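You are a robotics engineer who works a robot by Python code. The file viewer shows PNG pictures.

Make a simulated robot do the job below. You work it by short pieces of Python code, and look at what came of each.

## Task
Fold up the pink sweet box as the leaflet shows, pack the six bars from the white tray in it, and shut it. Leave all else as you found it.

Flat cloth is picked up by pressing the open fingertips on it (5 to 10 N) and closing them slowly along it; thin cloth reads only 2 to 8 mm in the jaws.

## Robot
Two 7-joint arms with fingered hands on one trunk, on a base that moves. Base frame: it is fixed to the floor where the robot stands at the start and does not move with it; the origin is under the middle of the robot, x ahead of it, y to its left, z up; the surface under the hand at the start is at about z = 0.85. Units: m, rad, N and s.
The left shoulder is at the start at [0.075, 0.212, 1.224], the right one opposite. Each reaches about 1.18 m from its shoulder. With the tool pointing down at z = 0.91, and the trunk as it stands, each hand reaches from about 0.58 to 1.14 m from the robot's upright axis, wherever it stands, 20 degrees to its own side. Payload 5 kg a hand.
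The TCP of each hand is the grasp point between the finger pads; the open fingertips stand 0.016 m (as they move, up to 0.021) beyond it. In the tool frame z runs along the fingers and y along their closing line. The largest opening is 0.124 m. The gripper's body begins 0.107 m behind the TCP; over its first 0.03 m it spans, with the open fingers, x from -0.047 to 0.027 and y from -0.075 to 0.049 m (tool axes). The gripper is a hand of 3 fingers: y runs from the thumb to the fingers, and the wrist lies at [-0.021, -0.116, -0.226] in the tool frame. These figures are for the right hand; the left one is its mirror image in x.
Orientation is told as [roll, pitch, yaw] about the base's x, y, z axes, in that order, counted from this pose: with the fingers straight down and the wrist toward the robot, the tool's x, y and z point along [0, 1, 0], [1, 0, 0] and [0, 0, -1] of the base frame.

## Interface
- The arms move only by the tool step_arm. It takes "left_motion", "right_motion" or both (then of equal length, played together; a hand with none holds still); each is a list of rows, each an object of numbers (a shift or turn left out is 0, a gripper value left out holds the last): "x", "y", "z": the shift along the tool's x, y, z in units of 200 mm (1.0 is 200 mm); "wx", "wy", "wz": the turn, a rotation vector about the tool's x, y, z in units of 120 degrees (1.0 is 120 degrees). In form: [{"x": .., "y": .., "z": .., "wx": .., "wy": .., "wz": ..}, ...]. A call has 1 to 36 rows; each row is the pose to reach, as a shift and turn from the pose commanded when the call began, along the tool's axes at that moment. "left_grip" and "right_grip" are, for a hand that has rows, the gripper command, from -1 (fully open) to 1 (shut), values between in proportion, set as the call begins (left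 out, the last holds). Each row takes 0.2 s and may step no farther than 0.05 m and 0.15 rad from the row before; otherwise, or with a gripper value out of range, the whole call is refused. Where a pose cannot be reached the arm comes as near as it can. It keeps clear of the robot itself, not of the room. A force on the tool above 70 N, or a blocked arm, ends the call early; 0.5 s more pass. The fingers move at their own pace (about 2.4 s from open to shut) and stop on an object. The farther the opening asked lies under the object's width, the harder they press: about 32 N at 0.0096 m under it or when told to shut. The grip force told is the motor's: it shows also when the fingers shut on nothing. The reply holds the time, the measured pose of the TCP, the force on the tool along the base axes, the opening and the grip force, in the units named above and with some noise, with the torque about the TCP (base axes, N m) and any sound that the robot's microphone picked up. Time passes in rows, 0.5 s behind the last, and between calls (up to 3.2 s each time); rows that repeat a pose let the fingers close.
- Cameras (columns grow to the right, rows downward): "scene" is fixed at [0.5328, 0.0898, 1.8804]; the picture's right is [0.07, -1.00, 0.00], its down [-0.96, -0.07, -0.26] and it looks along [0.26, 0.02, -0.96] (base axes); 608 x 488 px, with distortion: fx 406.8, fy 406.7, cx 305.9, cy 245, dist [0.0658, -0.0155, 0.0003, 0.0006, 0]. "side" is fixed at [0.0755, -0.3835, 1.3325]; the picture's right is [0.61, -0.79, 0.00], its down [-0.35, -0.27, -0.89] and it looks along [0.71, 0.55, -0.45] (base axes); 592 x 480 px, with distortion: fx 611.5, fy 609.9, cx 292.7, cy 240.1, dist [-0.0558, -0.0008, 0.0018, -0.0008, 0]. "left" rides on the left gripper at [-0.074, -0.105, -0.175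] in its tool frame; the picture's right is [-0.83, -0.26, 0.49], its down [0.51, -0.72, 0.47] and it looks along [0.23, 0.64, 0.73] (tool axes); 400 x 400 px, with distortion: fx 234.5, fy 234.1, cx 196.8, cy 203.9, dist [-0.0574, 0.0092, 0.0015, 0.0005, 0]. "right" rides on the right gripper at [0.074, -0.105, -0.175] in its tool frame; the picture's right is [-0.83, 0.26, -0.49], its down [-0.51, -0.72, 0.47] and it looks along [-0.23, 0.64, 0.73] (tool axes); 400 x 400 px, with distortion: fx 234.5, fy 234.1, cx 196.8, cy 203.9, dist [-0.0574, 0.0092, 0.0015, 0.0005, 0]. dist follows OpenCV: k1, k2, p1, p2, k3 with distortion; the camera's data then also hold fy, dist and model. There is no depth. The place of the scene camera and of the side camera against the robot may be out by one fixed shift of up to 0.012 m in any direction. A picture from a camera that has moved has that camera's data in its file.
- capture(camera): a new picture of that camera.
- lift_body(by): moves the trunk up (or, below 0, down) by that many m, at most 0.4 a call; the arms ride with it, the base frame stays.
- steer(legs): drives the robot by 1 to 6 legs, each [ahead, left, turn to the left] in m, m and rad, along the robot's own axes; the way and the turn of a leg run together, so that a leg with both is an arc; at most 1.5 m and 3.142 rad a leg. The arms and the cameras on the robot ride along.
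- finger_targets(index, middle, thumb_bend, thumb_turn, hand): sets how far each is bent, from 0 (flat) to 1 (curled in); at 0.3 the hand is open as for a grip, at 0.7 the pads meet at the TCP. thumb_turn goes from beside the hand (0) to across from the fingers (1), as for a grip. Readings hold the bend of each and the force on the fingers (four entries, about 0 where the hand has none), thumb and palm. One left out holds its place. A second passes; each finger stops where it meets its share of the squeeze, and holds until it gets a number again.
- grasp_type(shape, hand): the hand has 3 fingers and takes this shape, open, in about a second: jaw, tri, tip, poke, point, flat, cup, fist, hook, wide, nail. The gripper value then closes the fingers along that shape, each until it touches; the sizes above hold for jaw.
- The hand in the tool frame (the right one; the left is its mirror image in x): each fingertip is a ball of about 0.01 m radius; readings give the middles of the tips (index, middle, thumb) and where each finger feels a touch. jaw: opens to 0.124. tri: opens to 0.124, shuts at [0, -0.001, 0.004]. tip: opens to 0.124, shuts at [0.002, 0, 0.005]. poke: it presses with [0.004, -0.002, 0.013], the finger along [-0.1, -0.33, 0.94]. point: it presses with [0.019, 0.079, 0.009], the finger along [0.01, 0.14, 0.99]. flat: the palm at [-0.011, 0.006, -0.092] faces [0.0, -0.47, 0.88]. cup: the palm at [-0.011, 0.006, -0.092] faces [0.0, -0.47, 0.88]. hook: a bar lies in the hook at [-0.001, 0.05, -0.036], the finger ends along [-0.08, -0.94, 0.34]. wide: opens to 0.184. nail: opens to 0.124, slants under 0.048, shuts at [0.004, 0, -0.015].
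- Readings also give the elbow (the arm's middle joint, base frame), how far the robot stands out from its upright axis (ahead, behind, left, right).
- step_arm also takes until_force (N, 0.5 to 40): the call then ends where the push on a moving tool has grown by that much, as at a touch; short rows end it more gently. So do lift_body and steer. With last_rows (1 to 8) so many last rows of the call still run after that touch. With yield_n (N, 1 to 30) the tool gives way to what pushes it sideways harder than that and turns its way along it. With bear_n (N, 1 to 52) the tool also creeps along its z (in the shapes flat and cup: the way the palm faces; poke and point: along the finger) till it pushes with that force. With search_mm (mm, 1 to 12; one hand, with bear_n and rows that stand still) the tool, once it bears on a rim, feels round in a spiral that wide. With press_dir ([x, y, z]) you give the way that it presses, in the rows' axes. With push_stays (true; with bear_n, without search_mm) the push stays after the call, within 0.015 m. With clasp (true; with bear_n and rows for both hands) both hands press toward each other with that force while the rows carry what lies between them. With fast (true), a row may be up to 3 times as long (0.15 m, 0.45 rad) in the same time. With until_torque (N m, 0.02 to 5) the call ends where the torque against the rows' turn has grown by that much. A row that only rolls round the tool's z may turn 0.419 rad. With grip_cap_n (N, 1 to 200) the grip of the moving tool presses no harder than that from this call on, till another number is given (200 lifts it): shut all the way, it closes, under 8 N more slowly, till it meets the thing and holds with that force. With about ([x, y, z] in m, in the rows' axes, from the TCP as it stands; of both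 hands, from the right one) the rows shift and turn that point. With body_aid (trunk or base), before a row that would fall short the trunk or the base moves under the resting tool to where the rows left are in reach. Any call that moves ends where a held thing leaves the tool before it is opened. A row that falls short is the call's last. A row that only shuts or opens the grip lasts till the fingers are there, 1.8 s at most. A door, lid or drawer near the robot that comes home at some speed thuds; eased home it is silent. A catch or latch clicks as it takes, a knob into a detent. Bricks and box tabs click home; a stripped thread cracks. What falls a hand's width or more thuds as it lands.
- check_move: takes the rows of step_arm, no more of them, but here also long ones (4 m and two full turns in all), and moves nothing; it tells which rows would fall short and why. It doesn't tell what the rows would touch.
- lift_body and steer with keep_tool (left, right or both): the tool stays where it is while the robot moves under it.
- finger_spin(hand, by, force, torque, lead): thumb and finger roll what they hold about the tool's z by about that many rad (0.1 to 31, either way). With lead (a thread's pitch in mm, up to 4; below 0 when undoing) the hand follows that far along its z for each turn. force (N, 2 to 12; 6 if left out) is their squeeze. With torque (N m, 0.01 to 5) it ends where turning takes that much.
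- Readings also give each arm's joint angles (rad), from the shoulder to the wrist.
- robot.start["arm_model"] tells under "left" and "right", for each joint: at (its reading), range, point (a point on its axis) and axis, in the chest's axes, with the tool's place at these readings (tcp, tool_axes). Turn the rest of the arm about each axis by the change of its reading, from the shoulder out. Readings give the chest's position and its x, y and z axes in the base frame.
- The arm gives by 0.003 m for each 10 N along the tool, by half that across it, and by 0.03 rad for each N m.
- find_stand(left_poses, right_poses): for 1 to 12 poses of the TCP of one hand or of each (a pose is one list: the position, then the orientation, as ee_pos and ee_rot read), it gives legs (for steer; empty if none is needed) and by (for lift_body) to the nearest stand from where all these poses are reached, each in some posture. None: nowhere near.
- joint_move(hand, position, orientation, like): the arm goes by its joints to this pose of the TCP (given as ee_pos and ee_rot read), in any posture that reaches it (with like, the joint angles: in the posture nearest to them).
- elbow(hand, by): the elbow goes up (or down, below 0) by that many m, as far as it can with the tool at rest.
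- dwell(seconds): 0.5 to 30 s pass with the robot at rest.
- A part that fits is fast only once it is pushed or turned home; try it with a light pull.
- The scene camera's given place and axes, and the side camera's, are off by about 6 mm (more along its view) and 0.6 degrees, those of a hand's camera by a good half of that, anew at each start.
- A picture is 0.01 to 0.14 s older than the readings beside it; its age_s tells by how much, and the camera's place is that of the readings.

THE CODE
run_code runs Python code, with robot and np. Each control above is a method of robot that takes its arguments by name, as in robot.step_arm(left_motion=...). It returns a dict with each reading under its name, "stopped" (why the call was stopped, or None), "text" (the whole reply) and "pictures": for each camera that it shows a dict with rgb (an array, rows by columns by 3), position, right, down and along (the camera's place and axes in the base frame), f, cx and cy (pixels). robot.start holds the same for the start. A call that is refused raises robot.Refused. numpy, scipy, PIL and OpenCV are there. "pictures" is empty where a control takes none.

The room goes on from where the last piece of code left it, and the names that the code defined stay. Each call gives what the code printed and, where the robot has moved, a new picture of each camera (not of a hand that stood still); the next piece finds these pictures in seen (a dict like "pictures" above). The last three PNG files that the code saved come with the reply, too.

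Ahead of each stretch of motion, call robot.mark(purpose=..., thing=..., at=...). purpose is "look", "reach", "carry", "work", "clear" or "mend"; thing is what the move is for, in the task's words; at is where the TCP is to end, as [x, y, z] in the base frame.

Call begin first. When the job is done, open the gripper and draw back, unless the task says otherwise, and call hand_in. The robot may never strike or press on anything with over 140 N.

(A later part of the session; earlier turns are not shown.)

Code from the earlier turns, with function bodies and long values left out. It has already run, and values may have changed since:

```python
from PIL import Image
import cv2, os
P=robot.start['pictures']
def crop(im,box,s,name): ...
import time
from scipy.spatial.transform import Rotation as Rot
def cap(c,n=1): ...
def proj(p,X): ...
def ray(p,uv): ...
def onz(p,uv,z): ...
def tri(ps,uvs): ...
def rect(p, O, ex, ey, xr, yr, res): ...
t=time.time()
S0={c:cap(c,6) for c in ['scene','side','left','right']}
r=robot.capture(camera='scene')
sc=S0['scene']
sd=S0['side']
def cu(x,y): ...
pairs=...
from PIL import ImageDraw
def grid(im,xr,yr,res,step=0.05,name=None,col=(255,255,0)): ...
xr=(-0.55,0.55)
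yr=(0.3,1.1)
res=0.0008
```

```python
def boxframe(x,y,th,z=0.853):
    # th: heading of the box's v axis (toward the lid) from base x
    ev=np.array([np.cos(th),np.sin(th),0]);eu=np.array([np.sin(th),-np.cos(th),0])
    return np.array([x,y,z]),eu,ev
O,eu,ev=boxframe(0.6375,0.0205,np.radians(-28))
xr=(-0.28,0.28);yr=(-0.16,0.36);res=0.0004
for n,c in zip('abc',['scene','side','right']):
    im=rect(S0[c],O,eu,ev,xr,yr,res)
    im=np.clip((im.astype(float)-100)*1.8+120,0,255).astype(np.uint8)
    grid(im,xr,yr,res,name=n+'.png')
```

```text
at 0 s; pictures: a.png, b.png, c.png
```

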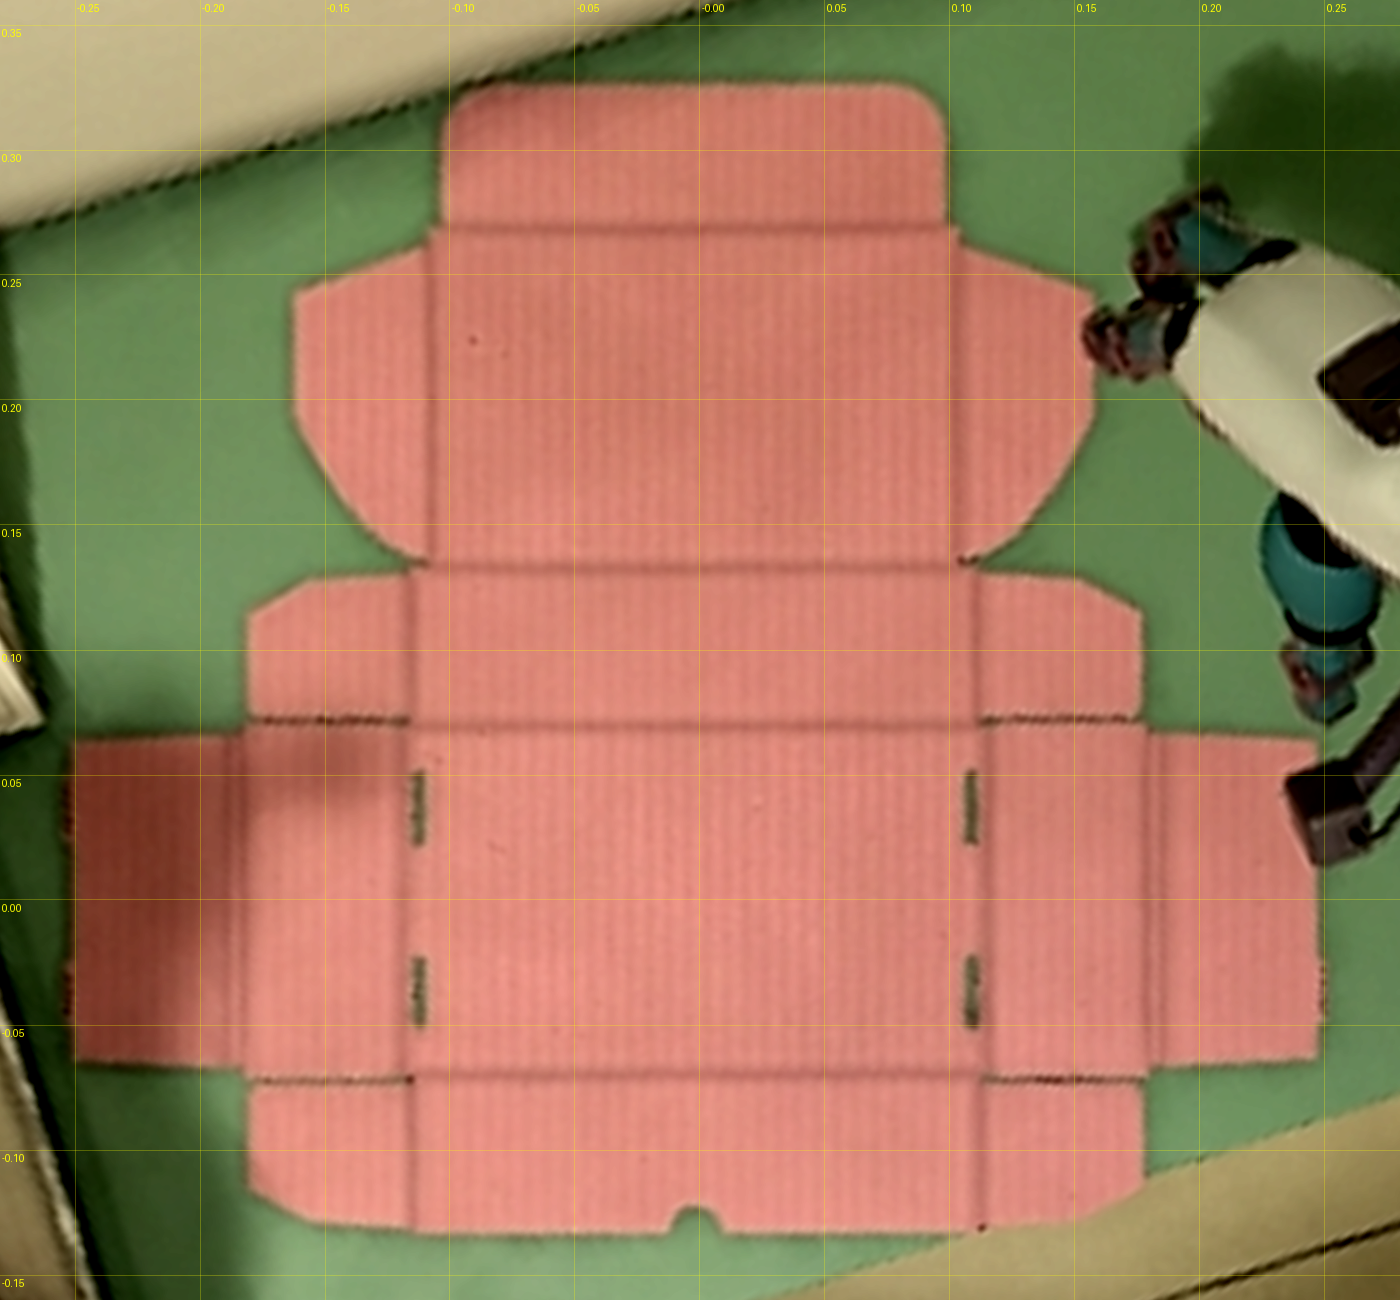

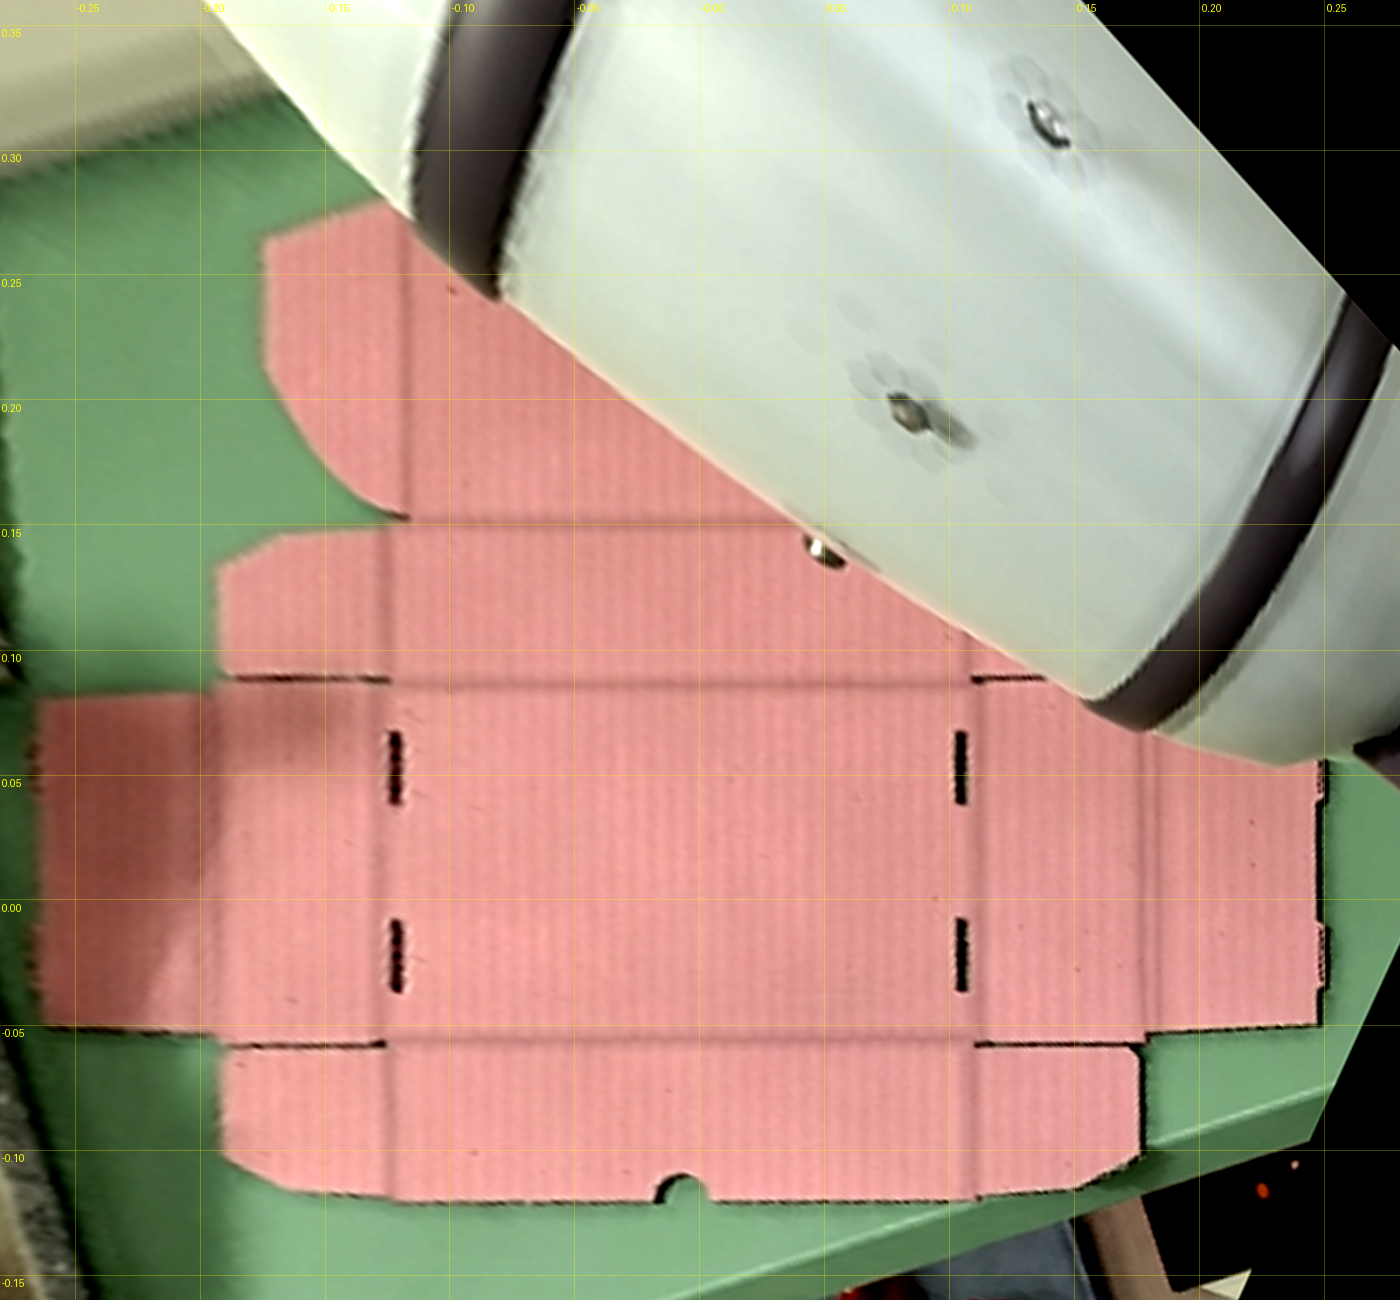

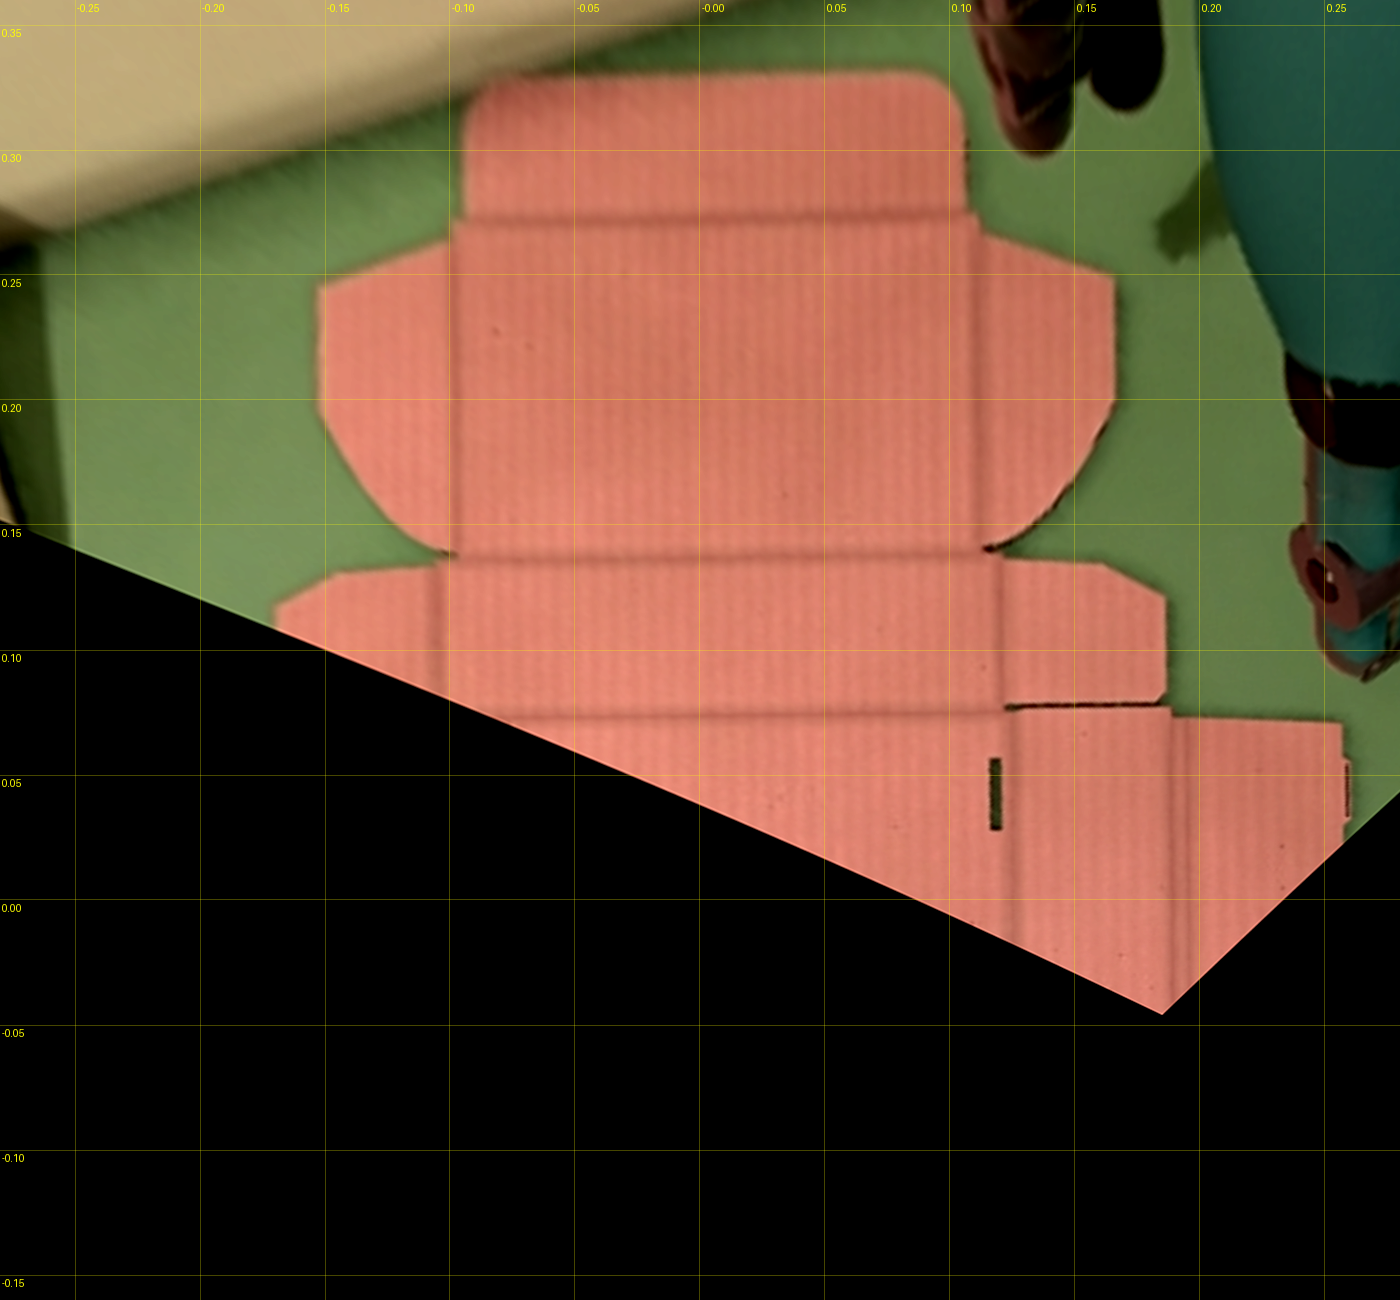

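```python
im=rect(S0['left'],O,eu,ev,xr,yr,res)
im=np.clip((im.astype(float)-100)*1.8+120,0,255).astype(np.uint8)
grid(im,xr,yr,res,name='a.png')
# leaflet rectification by homography
def hom(im,src,W,H,name):
    M=cv2.getPerspectiveTransform(np.float32(src),np.float32([[0,0],[W,0],[W,H],[0,H]]))
    o=cv2.warpPerspective(im,M,(W,H),flags=cv2.INTER_LANCZOS4)
    o=np.clip((o.astype(float)-60)*1.6+30,0,255).astype(np.uint8)
    Image.fromarray(o).save(name)
hom(S0['side']['rgb'],[(150+305/5,30+62/5),(150+1030/5,30+207/5),(150+705/5,30+1025/5),(150+58/5,30+710/5)],1400,1100,'b.png')
hom(S0['scene']['rgb'],[(70+50/5,80+45/5),(70+1020/5,80+275/5),(70+980/5,80+795/5),(70+205/5,80+603/5)],1400,1100,'c.png')
```

```text
at 0 s; pictures: a.png, b.png, c.png
```

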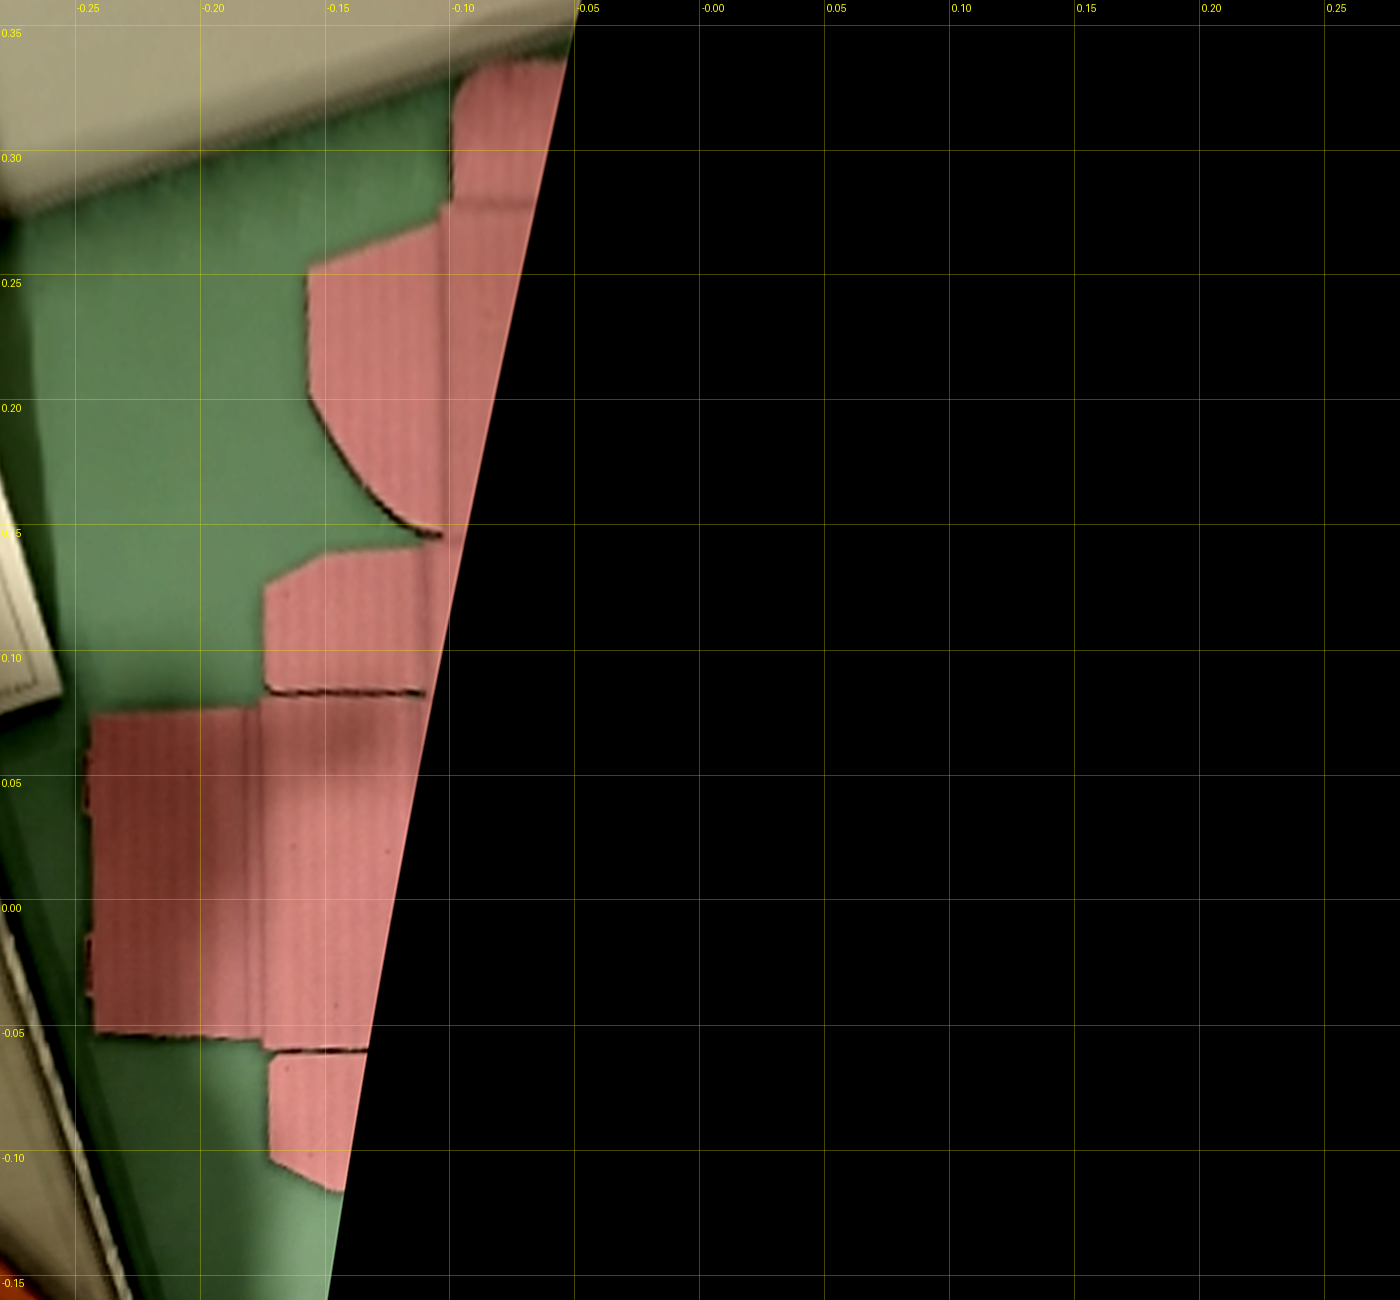

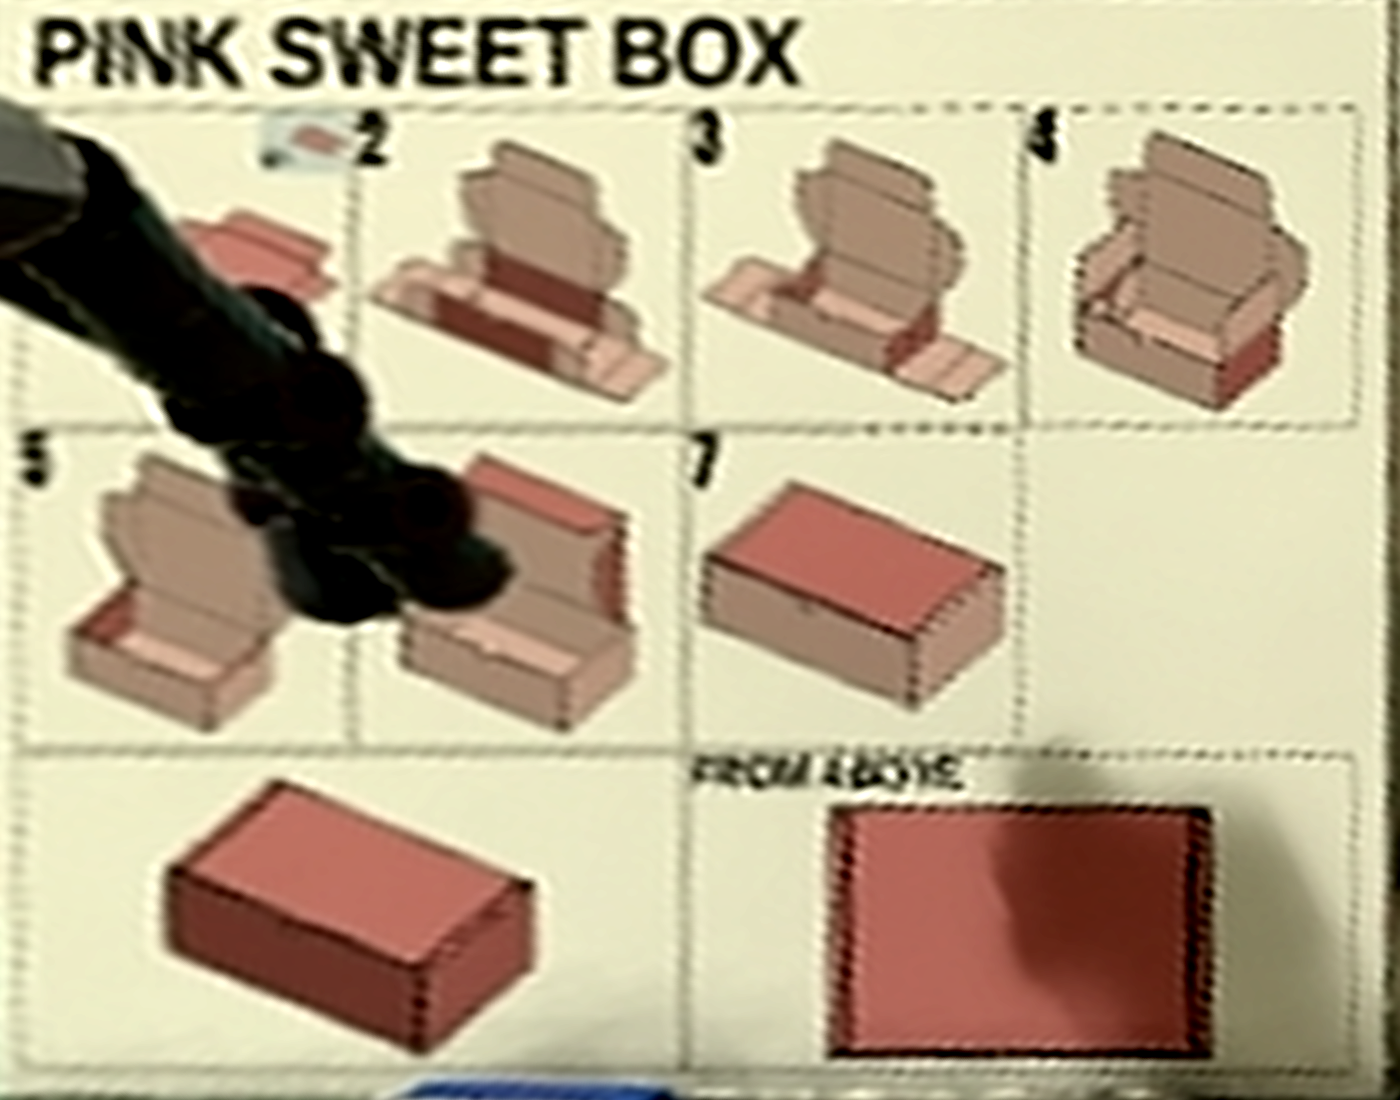

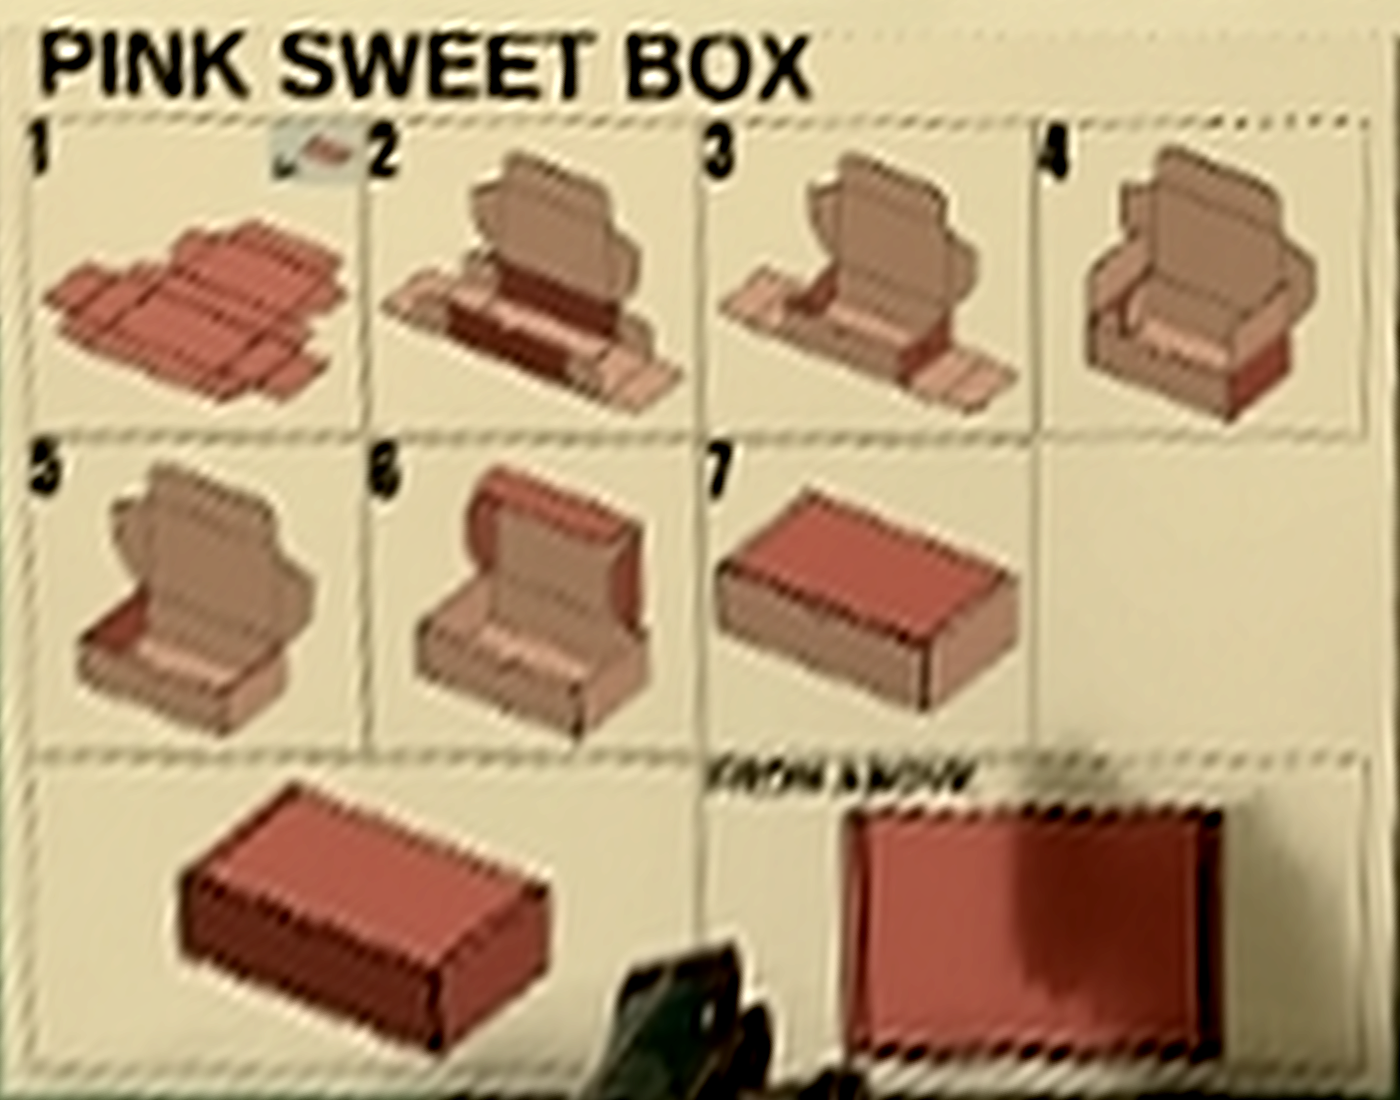

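```python
from scipy.optimize import least_squares
def r2pix(c,pt):
    u=xr[0]+pt[0]*res;v=yr[1]-pt[1]*res
    return proj(S0[c],O+u*eu+v*ev)[0]
F={ # name:(sign u, sign v, param u, param v)
'slotLB':(-1,1,'su','sv'),'slotLF':(-1,-1,'su','sv'),'slotRB':(1,1,'su','sv'),'slotRF':(1,-1,'su','sv'),
'inLB':(-1,1,'iu','iv'),'inLF':(-1,-1,'iu','iv'),'inRB':(1,1,'iu','iv'),'inRF':(1,-1,'iu','iv'),
'dL':(-1,1,'du','dv'),'dR':(1,1,'du','dv'),
'eLB':(-1,1,'eu','ev'),'eRB':(1,1,'eu','ev'),'eLF':(-1,-1,'eu','ev'),'eRF':(1,-1,'eu','ev'),
'tL':(-1,1,'tu','tv'),'tR':(1,1,'tu','tv'),
'cLB':(-1,1,'cu','cv'),'cRB':(1,1,'cu','cv'),'cLF':(-1,-1,'cu','cv'),'cRF':(1,-1,'cu','cv')}
obs={'scene':{'slotLB':(418.5,808),'slotLF':(419.5,992),'slotRB':(971,807),'slotRF':(971.5,992),'inLB':(73,741),'inLF':(74,1060),'inRF':(1317,1058),'inRB':(1316,741),'dL':(294,293),'dR':(1094,292),'eLB':(247,614),'eRB':(1142,611),'eLF':(249,1189),'eRF':(1145,1186),'tL':(431,229),'tR':(958,229),'cLB':(409,720),'cRB':(982,719),'cLF':(412,1080),'cRF':(982,1079)},
'side':{'slotLB':(395.5,768),'slotLF':(397,956),'slotRB':(961,768),'slotRF':(961.5,955),'inLB':(38,700),'inLF':(43,1024),'inRF':(1316,1021),'dL':(263,239),'eLB':(217,570),'eLF':(222,1155),'eRF':(1139,1154),'cLB':(389,679),'cRB':(973,679),'cLF':(385,1044),'cRF':(975,1044)},
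'right':{'slotRB':(995.5,794),'inRB':(1342,723),'dL':(318,288),'dR':(1115,278),'eLB':(275,607),'eRB':(1166,597),'tL':(454,220),'tR':(977,214),'cRB':(1005,707)},
'left':{'inLB':(91,714),'inLF':(95,1031),'dL':(308,268),'eLB':(264,586),'eLF':(270,1158),'tL':(440,204),'cLB':(426,693)}}
OBS0={c:{k:r2pix(c,v) for k,v in o.items()} for c,o in obs.items()}
pn=['su','sv','iu','iv','du','dv','eu','ev','tu','tv','cu','cv']
p0=[.1105,.037,.249,.064,.16,.243,.179,.115,.1055,.269,.114,.072]
cams=['scene','side','right','left']
def corr(p,d):
    # d: shift in camera axes (3), rotation in camera axes(3)
    q=dict(p);Rm=np.stack([p['right'],p['down'],p['along']],1)
    q['position']=p['position']+Rm@d[:3]
    R2=Rm@Rot.from_rotvec(d[3:]).as_matrix()
    q['right'],q['down'],q['along']=R2.T
    return q
def resid(x):
    Ob,e1,e2=boxframe(x[0],x[1],x[2],x[3]);pp=dict(zip(pn,x[4:16]));out=[]
    for i,c in enumerate(cams):
        d=x[16+6*i:22+6*i];q=corr(S0[c],d)
        for k,uv in OBS0[c].items():
            a,b,pu,pv=F[k]
            out+=list((proj(q,Ob+a*pp[pu]*e1+b*pp[pv]*e2)[0]-uv)/0.4)
        s=[.006,.006,.008,.006,.006,.006] if i<2 else [.002,.002,.003,.0035,.0035,.0035]
        out+=list(d/np.array(s))
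    out.append((x[3]-0.8525)/0.004)
    return np.array(out)
x0=np.r_[0.6375,0.0205,np.radians(-28),0.853,p0,np.zeros(24)]
s=least_squares(resid,x0,x_scale=0.01)
cov=np.linalg.inv(s.jac.T@s.jac)
print(s.cost,len(s.fun));print(s.x[:4],np.degrees(s.x[2]),np.sqrt(np.diag(cov))[:4]);print(dict(zip(pn,np.round(s.x[4:16],4))))
CD={c:s.x[16+6*i:22+6*i] for i,c in enumerate(cams)}
for c in cams: print(c,np.round(CD[c],4))
```

```text
16.40516871473444 127
[ 0.64201001  0.00985814 -0.48153757  0.85324747] -27.59007019262185 [0.00184964 0.00154943 0.00215719 0.00245437]
{'su': np.float64(0.1098), 'sv': np.float64(0.0367), 'iu': np.float64(0.248), 'iv': np.float64(0.0633), 'du': np.float64(0.1596), 'dv': np.float64(0.2425), 'eu': np.float64(0.1784), 'ev': np.float64(0.1147), 'tu': np.float64(0.1053), 'tv': np.float64(0.2683), 'cu': np.float64(0.114), 'cv': np.float64(0.0716)}
scene [ 0.0059 -0.0008  0.0039  0.0009  0.0054 -0.0062]
side [ 0.0022  0.0051  0.003  -0.0055 -0.0015 -0.0023]
right [ 0.0013 -0.0016  0.0029  0.0015  0.0017  0.0039]
left [-0.0006  0.0025 -0.0033  0.0012  0.0032  0.0015]
at 0 s; pictures: none, as the robot has not moved
```

```python
np.set_printoptions(precision=4,suppress=True,linewidth=160)
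BOX=list(s.x[:4])
def C(p,c): return corr(p,CD[c])
def capc(c,n=1): return C(cap(c,n),c)
K0={c:C(S0[c],c) for c in cams}
sc=K0['scene'];sd=K0['side']
ZT=0.851
print('table front edge',onz(sc,[(13,301),(210,352),(440,412),(586,453)],ZT))
print('wall foot',onz(sc,[(285,175),(450,212),(600,245)],ZT))
# leaflet corners
def a5(x,y):return (70+(x+.5)/5-.5,80+(y+.5)/5-.5)
def b5(x,y):return (150+(x+.5)/5-.5,30+(y+.5)/5-.5)
for nme,a,b in [('top right',a5(1020,275),b5(1030,207)),('bot right',a5(980,795),b5(705,1025)),('bot left',a5(205,603),b5(58,710)),('top left',a5(50,45),b5(305,62))]:
    print(nme,tri([sc,sd],[a,b]))
print('tray',onz(sc,[(246,232),(211,351),(158,214)],ZT+0.012))
# ledge height: ledge front edge lies above wall foot
wf=onz(sc,[(285,175),(600,245)],ZT);dw=wf[1]-wf[0];dw/=np.linalg.norm(dw);nw=np.cross([0,0,1],dw)
print(dw,nw)
for uv in [(275,141),(450,178),(600,213)]:
    d=ray(sc,uv)[0];t=((wf[0]-sc['position'])@nw)/(d@nw);print(sc['position']+t*d)
crop(S0['scene']['rgb'],(0,0,608,488),2.2,'a.png');crop(S0['side']['rgb'],(0,0,592,480),2.2,'b.png')
crop(S0['right']['rgb'],(140,140,280,380),5,'c.png')
```

```text
table front edge [[ 0.6186  0.801   0.851 ]
 [ 0.5311  0.3093  0.851 ]
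 [ 0.4418 -0.2422  0.851 ]
 [ 0.3886 -0.5599  0.851 ]]
wall foot [[ 1.0111  0.1719  0.851 ]
 [ 0.939  -0.2755  0.851 ]
 [ 0.8779 -0.6492  0.851 ]]
top right (array([0.9772, 0.1813, 1.1157]), [array([-0., -0.]), array([0., 0.])])
bot right (array([0.8259, 0.205 , 0.8541]), [array([ 0.3, -0.2]), array([-0.5,  0. ])])
bot left (array([0.8977, 0.6234, 0.8538]), [array([ 0., -0.]), array([-0., -0.])])
top left (array([1.0459, 0.5967, 1.1162]), [array([-0.2,  0.1]), array([0.2, 0. ])])
tray [[0.8365 0.2572 0.863 ]
 [0.5336 0.3047 0.863 ]
 [0.8668 0.4908 0.863 ]]
[-0.1601 -0.9871  0.    ] [ 0.9871 -0.1601  0.    ]
[1.0137 0.188  1.0251]
[ 0.9487 -0.2128  1.0321]
[ 0.8959 -0.5383  1.0169]
at 0 s; pictures: a.png, b.png, c.png
```

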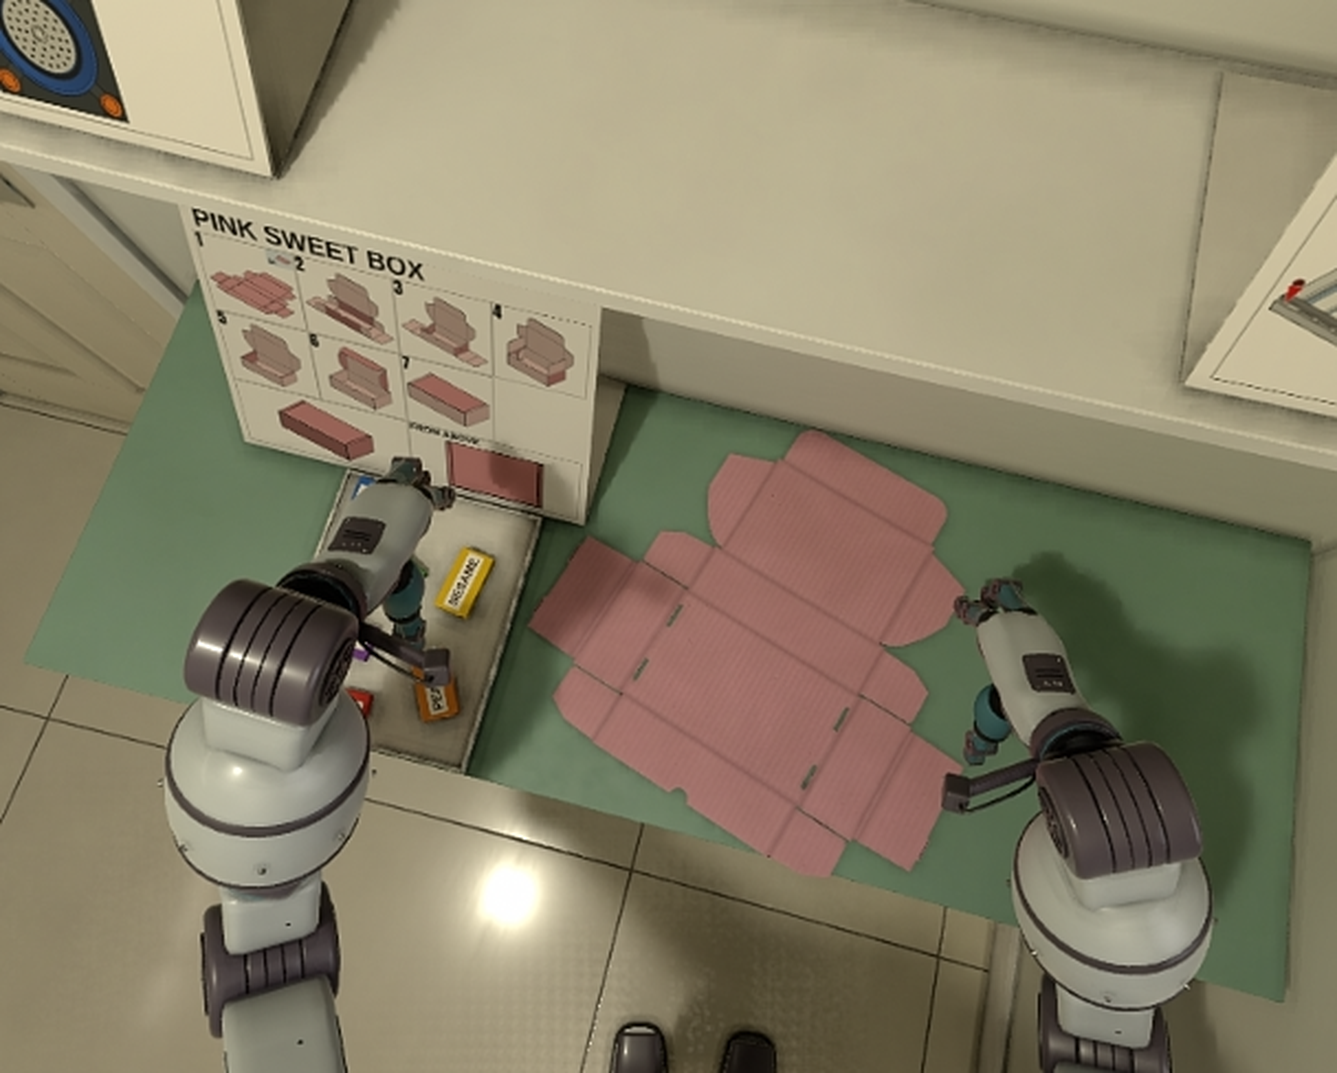

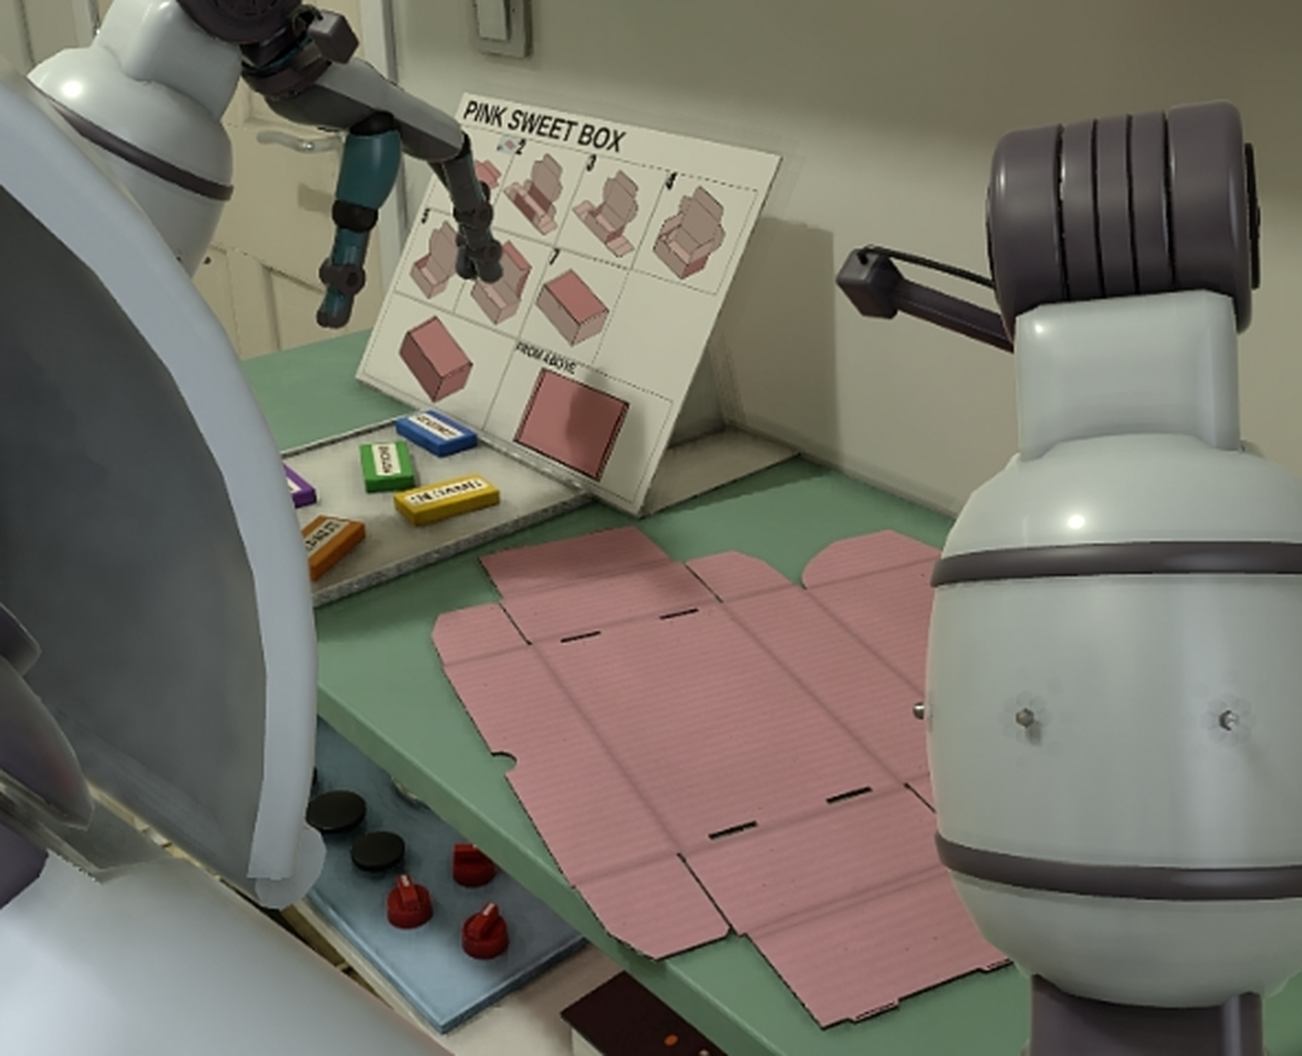

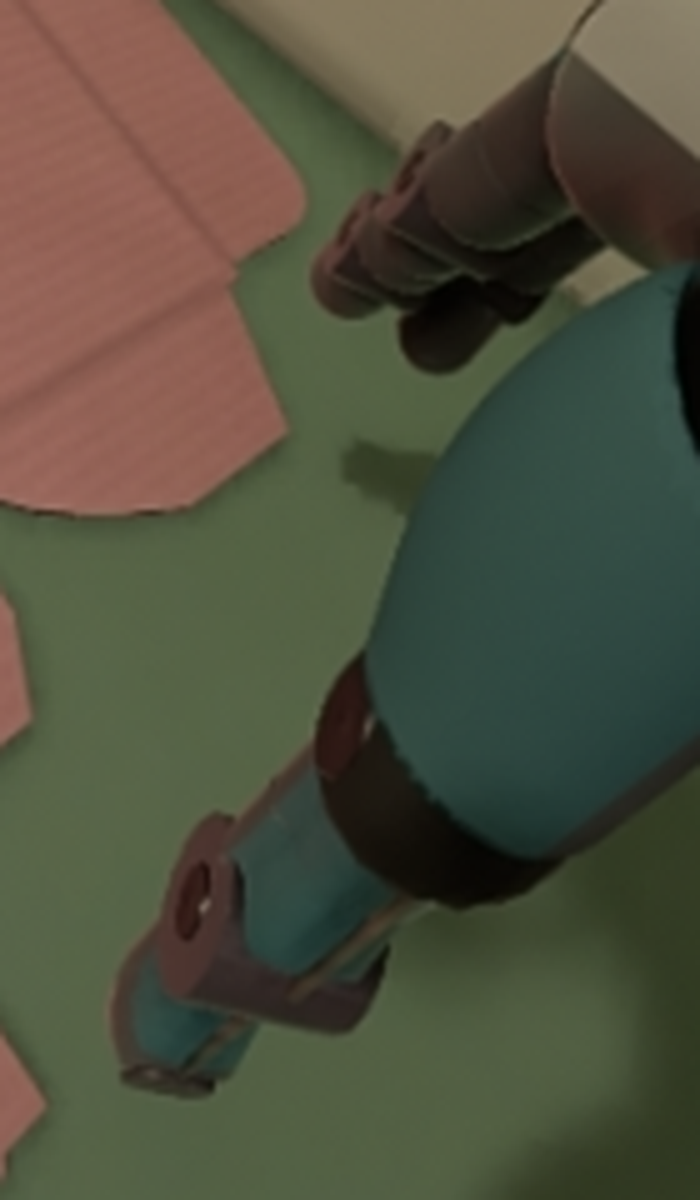

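```python
for uv in [(410,0),(555,32),(607,41)]:
    d=ray(sc,uv)[0];t=((wf[0]-sc['position'])@nw)/(d@nw);print('shelf back',sc['position']+t*d)
zs=(sc['position']+t*d)[2]
for uv in [(275,135),(450,172),(600,207)]:
    X=onz(sc,[uv],zs)[0];print('shelf front',X,(X-wf[0])@nw)
AM=robot.start['arm_model']
R0=np.array([[0,1,0],[1,0,0],[0,0,-1]],float).T
def Rof(rpy): return Rot.from_euler('xyz',rpy).as_matrix()@R0
def rpyof(R): return Rot.from_matrix(R@R0.T).as_euler('xyz')
ST=dict(robot.start)
def chest(st=None):
    st=st or ST
    return np.array(st['chest position']),np.array(st['chest axes']).T
def fk(h,q,ch=None):
    m=AM[h];cp,cR=ch or chest()
    R=np.eye(3);t=np.zeros(3);pts=[];axs=[]
    for i in range(7):
        p=np.array(m['point'][i]);a=np.array(m['axis'][i]);a=a/np.linalg.norm(a)
        pts.append(cp+cR@(R@p+t));axs.append(cR@R@a)
        Ri=Rot.from_rotvec(a*(q[i]-m['at'][i])).as_matrix()
        t=R@(p-Ri@p)+t;R=R@Ri
    tcp=cp+cR@(R@np.array(m['tcp'])+t)
    Rt=cR@R@np.array(m['tool_axes']).T
    return tcp,Rt,np.array(pts),np.array(axs)
for h in ['left','right']:
    tcp,Rt,pts,axs=fk(h,ST[h+'_joint angles']);print(h,tcp,ST[h+'_ee_pos']);print(Rt);print(pts);print(axs)
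    print('in tool frame',(pts[5:]-tcp)@Rt,axs[6]@Rt)
r=robot.check_move(right_motion=[{'z':0.3}]);print(r)
```

```text
shelf back [ 0.9808 -0.015   1.4543]
shelf back [ 0.9515 -0.1956  1.4463]
shelf back [ 0.9416 -0.2564  1.4462]
shelf front [0.7849 0.1373 1.4462] -0.2177619237572396
shelf front [ 0.7534 -0.0674  1.4462] -0.2160367224145164
shelf front [ 0.7229 -0.2284  1.4462] -0.22043520152803178
left [0.717  0.3288 1.0449] [0.7171, 0.3295, 1.0443]
[[-0.0017  1.     -0.0002]
 [ 1.      0.0017 -0.0012]
 [-0.0012 -0.0002 -1.    ]]
[[0.0748 0.1278 1.2256]
 [0.0748 0.2116 1.2256]
 [0.1496 0.284  1.1269]
 [0.3534 0.4515 0.9174]
 [0.4529 0.4296 1.0217]
 [0.6012 0.3501 1.2704]
 [0.6343 0.3501 1.2264]]
[[ 0.     -1.      0.    ]
 [ 0.797   0.      0.604 ]
 [-0.5215 -0.5046  0.688 ]
 [ 0.2637 -0.8622 -0.4325]
 [-0.4938  0.2645 -0.8284]
 [-0.2267 -0.9588 -0.1709]
 [-0.6017 -0.0001  0.7987]]
in tool frame [[ 0.0213 -0.1158 -0.2255]
 [ 0.0213 -0.0827 -0.1815]] [ 0.     -0.6018 -0.7986]
right [ 0.6614 -0.2079  0.9816] [0.6618, -0.2073, 0.9806]
[[ 0.0006  1.     -0.0013]
 [ 1.     -0.0006 -0.0007]
 [-0.0007 -0.0013 -1.    ]]
[[ 0.0748 -0.1281  1.2256]
 [ 0.0748 -0.2118  1.2256]
 [ 0.1408 -0.2606  1.1078]
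 [ 0.3267 -0.3685  0.8485]
 [ 0.4189 -0.3282  0.9539]
 [ 0.546  -0.229   1.2073]
 [ 0.579  -0.229   1.1633]]
[[ 0.     -1.      0.    ]
 [-0.8724  0.     -0.4887]
 [ 0.4597 -0.3392 -0.8208]
 [-0.0194 -0.9278  0.3726]
 [ 0.423   0.3301  0.8439]
 [ 0.29   -0.9316  0.219 ]
 [ 0.6008 -0.001  -0.7994]]
in tool frame [[-0.0213 -0.1157 -0.2255]
 [-0.0213 -0.0826 -0.1816]] [-0.      0.6019  0.7986]
{'stopped': None, 'text': 'every row is in reach\nright fingertips at the last pose, as now bent (base frame): [[0.733, -0.199, 0.917], [0.734, -0.224, 0.916], [0.59, -0.207, 0.919]]', 'every row is in reach': '', 'right fingertips at the last pose, as now bent (base frame)': [[0.733, -0.199, 0.917], [0.734, -0.224, 0.916], [0.59, -0.207, 0.919]], 'pictures': {}}
at 0 s; pictures: scene, side
```

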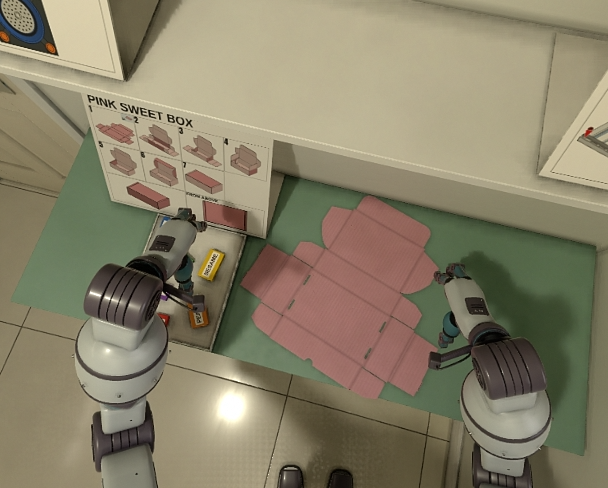

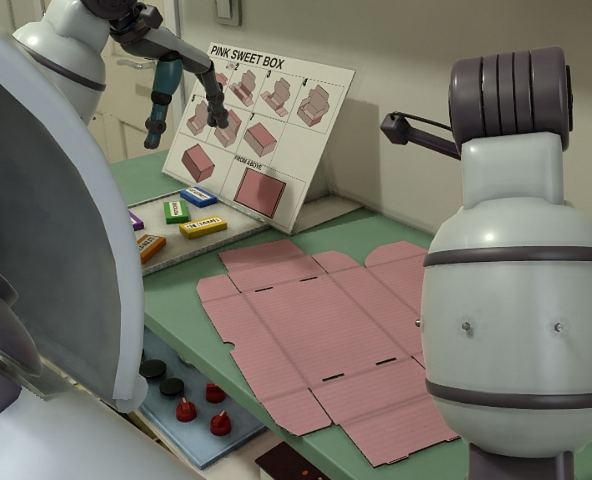

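```python
LOG=[]
def upd(r,show=True):
    global ST
    ST={**ST,**{k:v for k,v in r.items() if k!='pictures'}};LOG.append(dict(ST))
    if show: print(r['text'])
    return r
robot.mark(purpose='reach',thing='pink sweet box',at=[0.64,0.01,0.87])
r=upd(robot.lift_body(by=0.125,keep_tool='both'))
```

```text
clock: 2.6
left_ee_pos: [0.7164, 0.3283, 1.0436]
left_ee_rot: [0.0, 0.002, 0.0]
left_force: [0.3, 0.1, 0.1]
left_wrist_torque: [0.01, 0.0, 0.02]
left_opening: 0.1236
left_gripper_force: 0.1
left_shape: jaw
left_bend: [0.3, 0.3, 0.3, 0.97]
left_finger forces: [0.0, 0.1, 0.0, 0.0, 0.0, 0.1]
left_fingertips: [[-0.009, 0.0712, 0.0041], [0.0158, 0.0709, 0.0051], [0.0011, -0.0715, 0.0016]]
left_joint angles: [0.705, 0.497, -0.103, 1.88, 0.475, -1.649, 0.234]
left_elbow: [0.2545, 0.4352, 1.0042]
right_ee_pos: [0.6624, -0.2071, 0.98]
right_ee_rot: [0.001, 0.002, 0.0]
right_force: [-0.3, 0.6, 0.4]
right_wrist_torque: [-0.03, -0.01, 0.01]
right_opening: 0.1237
right_gripper_force: 0.2
right_shape: jaw
right_bend: [0.3, 0.3, 0.3, 0.97]
right_finger forces: [0.0, 0.0, 0.0, 0.0, 0.0, 0.0]
right_fingertips: [[0.0096, 0.0709, 0.0034], [-0.0158, 0.0731, 0.005], [-0.0001, -0.0724, 0.0015]]
right_joint angles: [0.567, 0.36, -0.223, 2.033, 0.271, -1.66, 0.353]
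right_elbow: [0.2141, -0.3709, 0.9495]
trunk travel left (down, up): [-0.544, 0.019]
robot x, y, heading: [-0.0017, -0.0006, -0.002]
stands out: [0.812, 0.26, 0.522, 0.454]
chest position: [0.0032, -0.0005, 1.3632]
chest axes: [[0.9785, 0.0, -0.2064], [0.0, 1.0, 0.0], [0.2064, 0.0, 0.9785]]
at 3 s; pictures: scene, side
```

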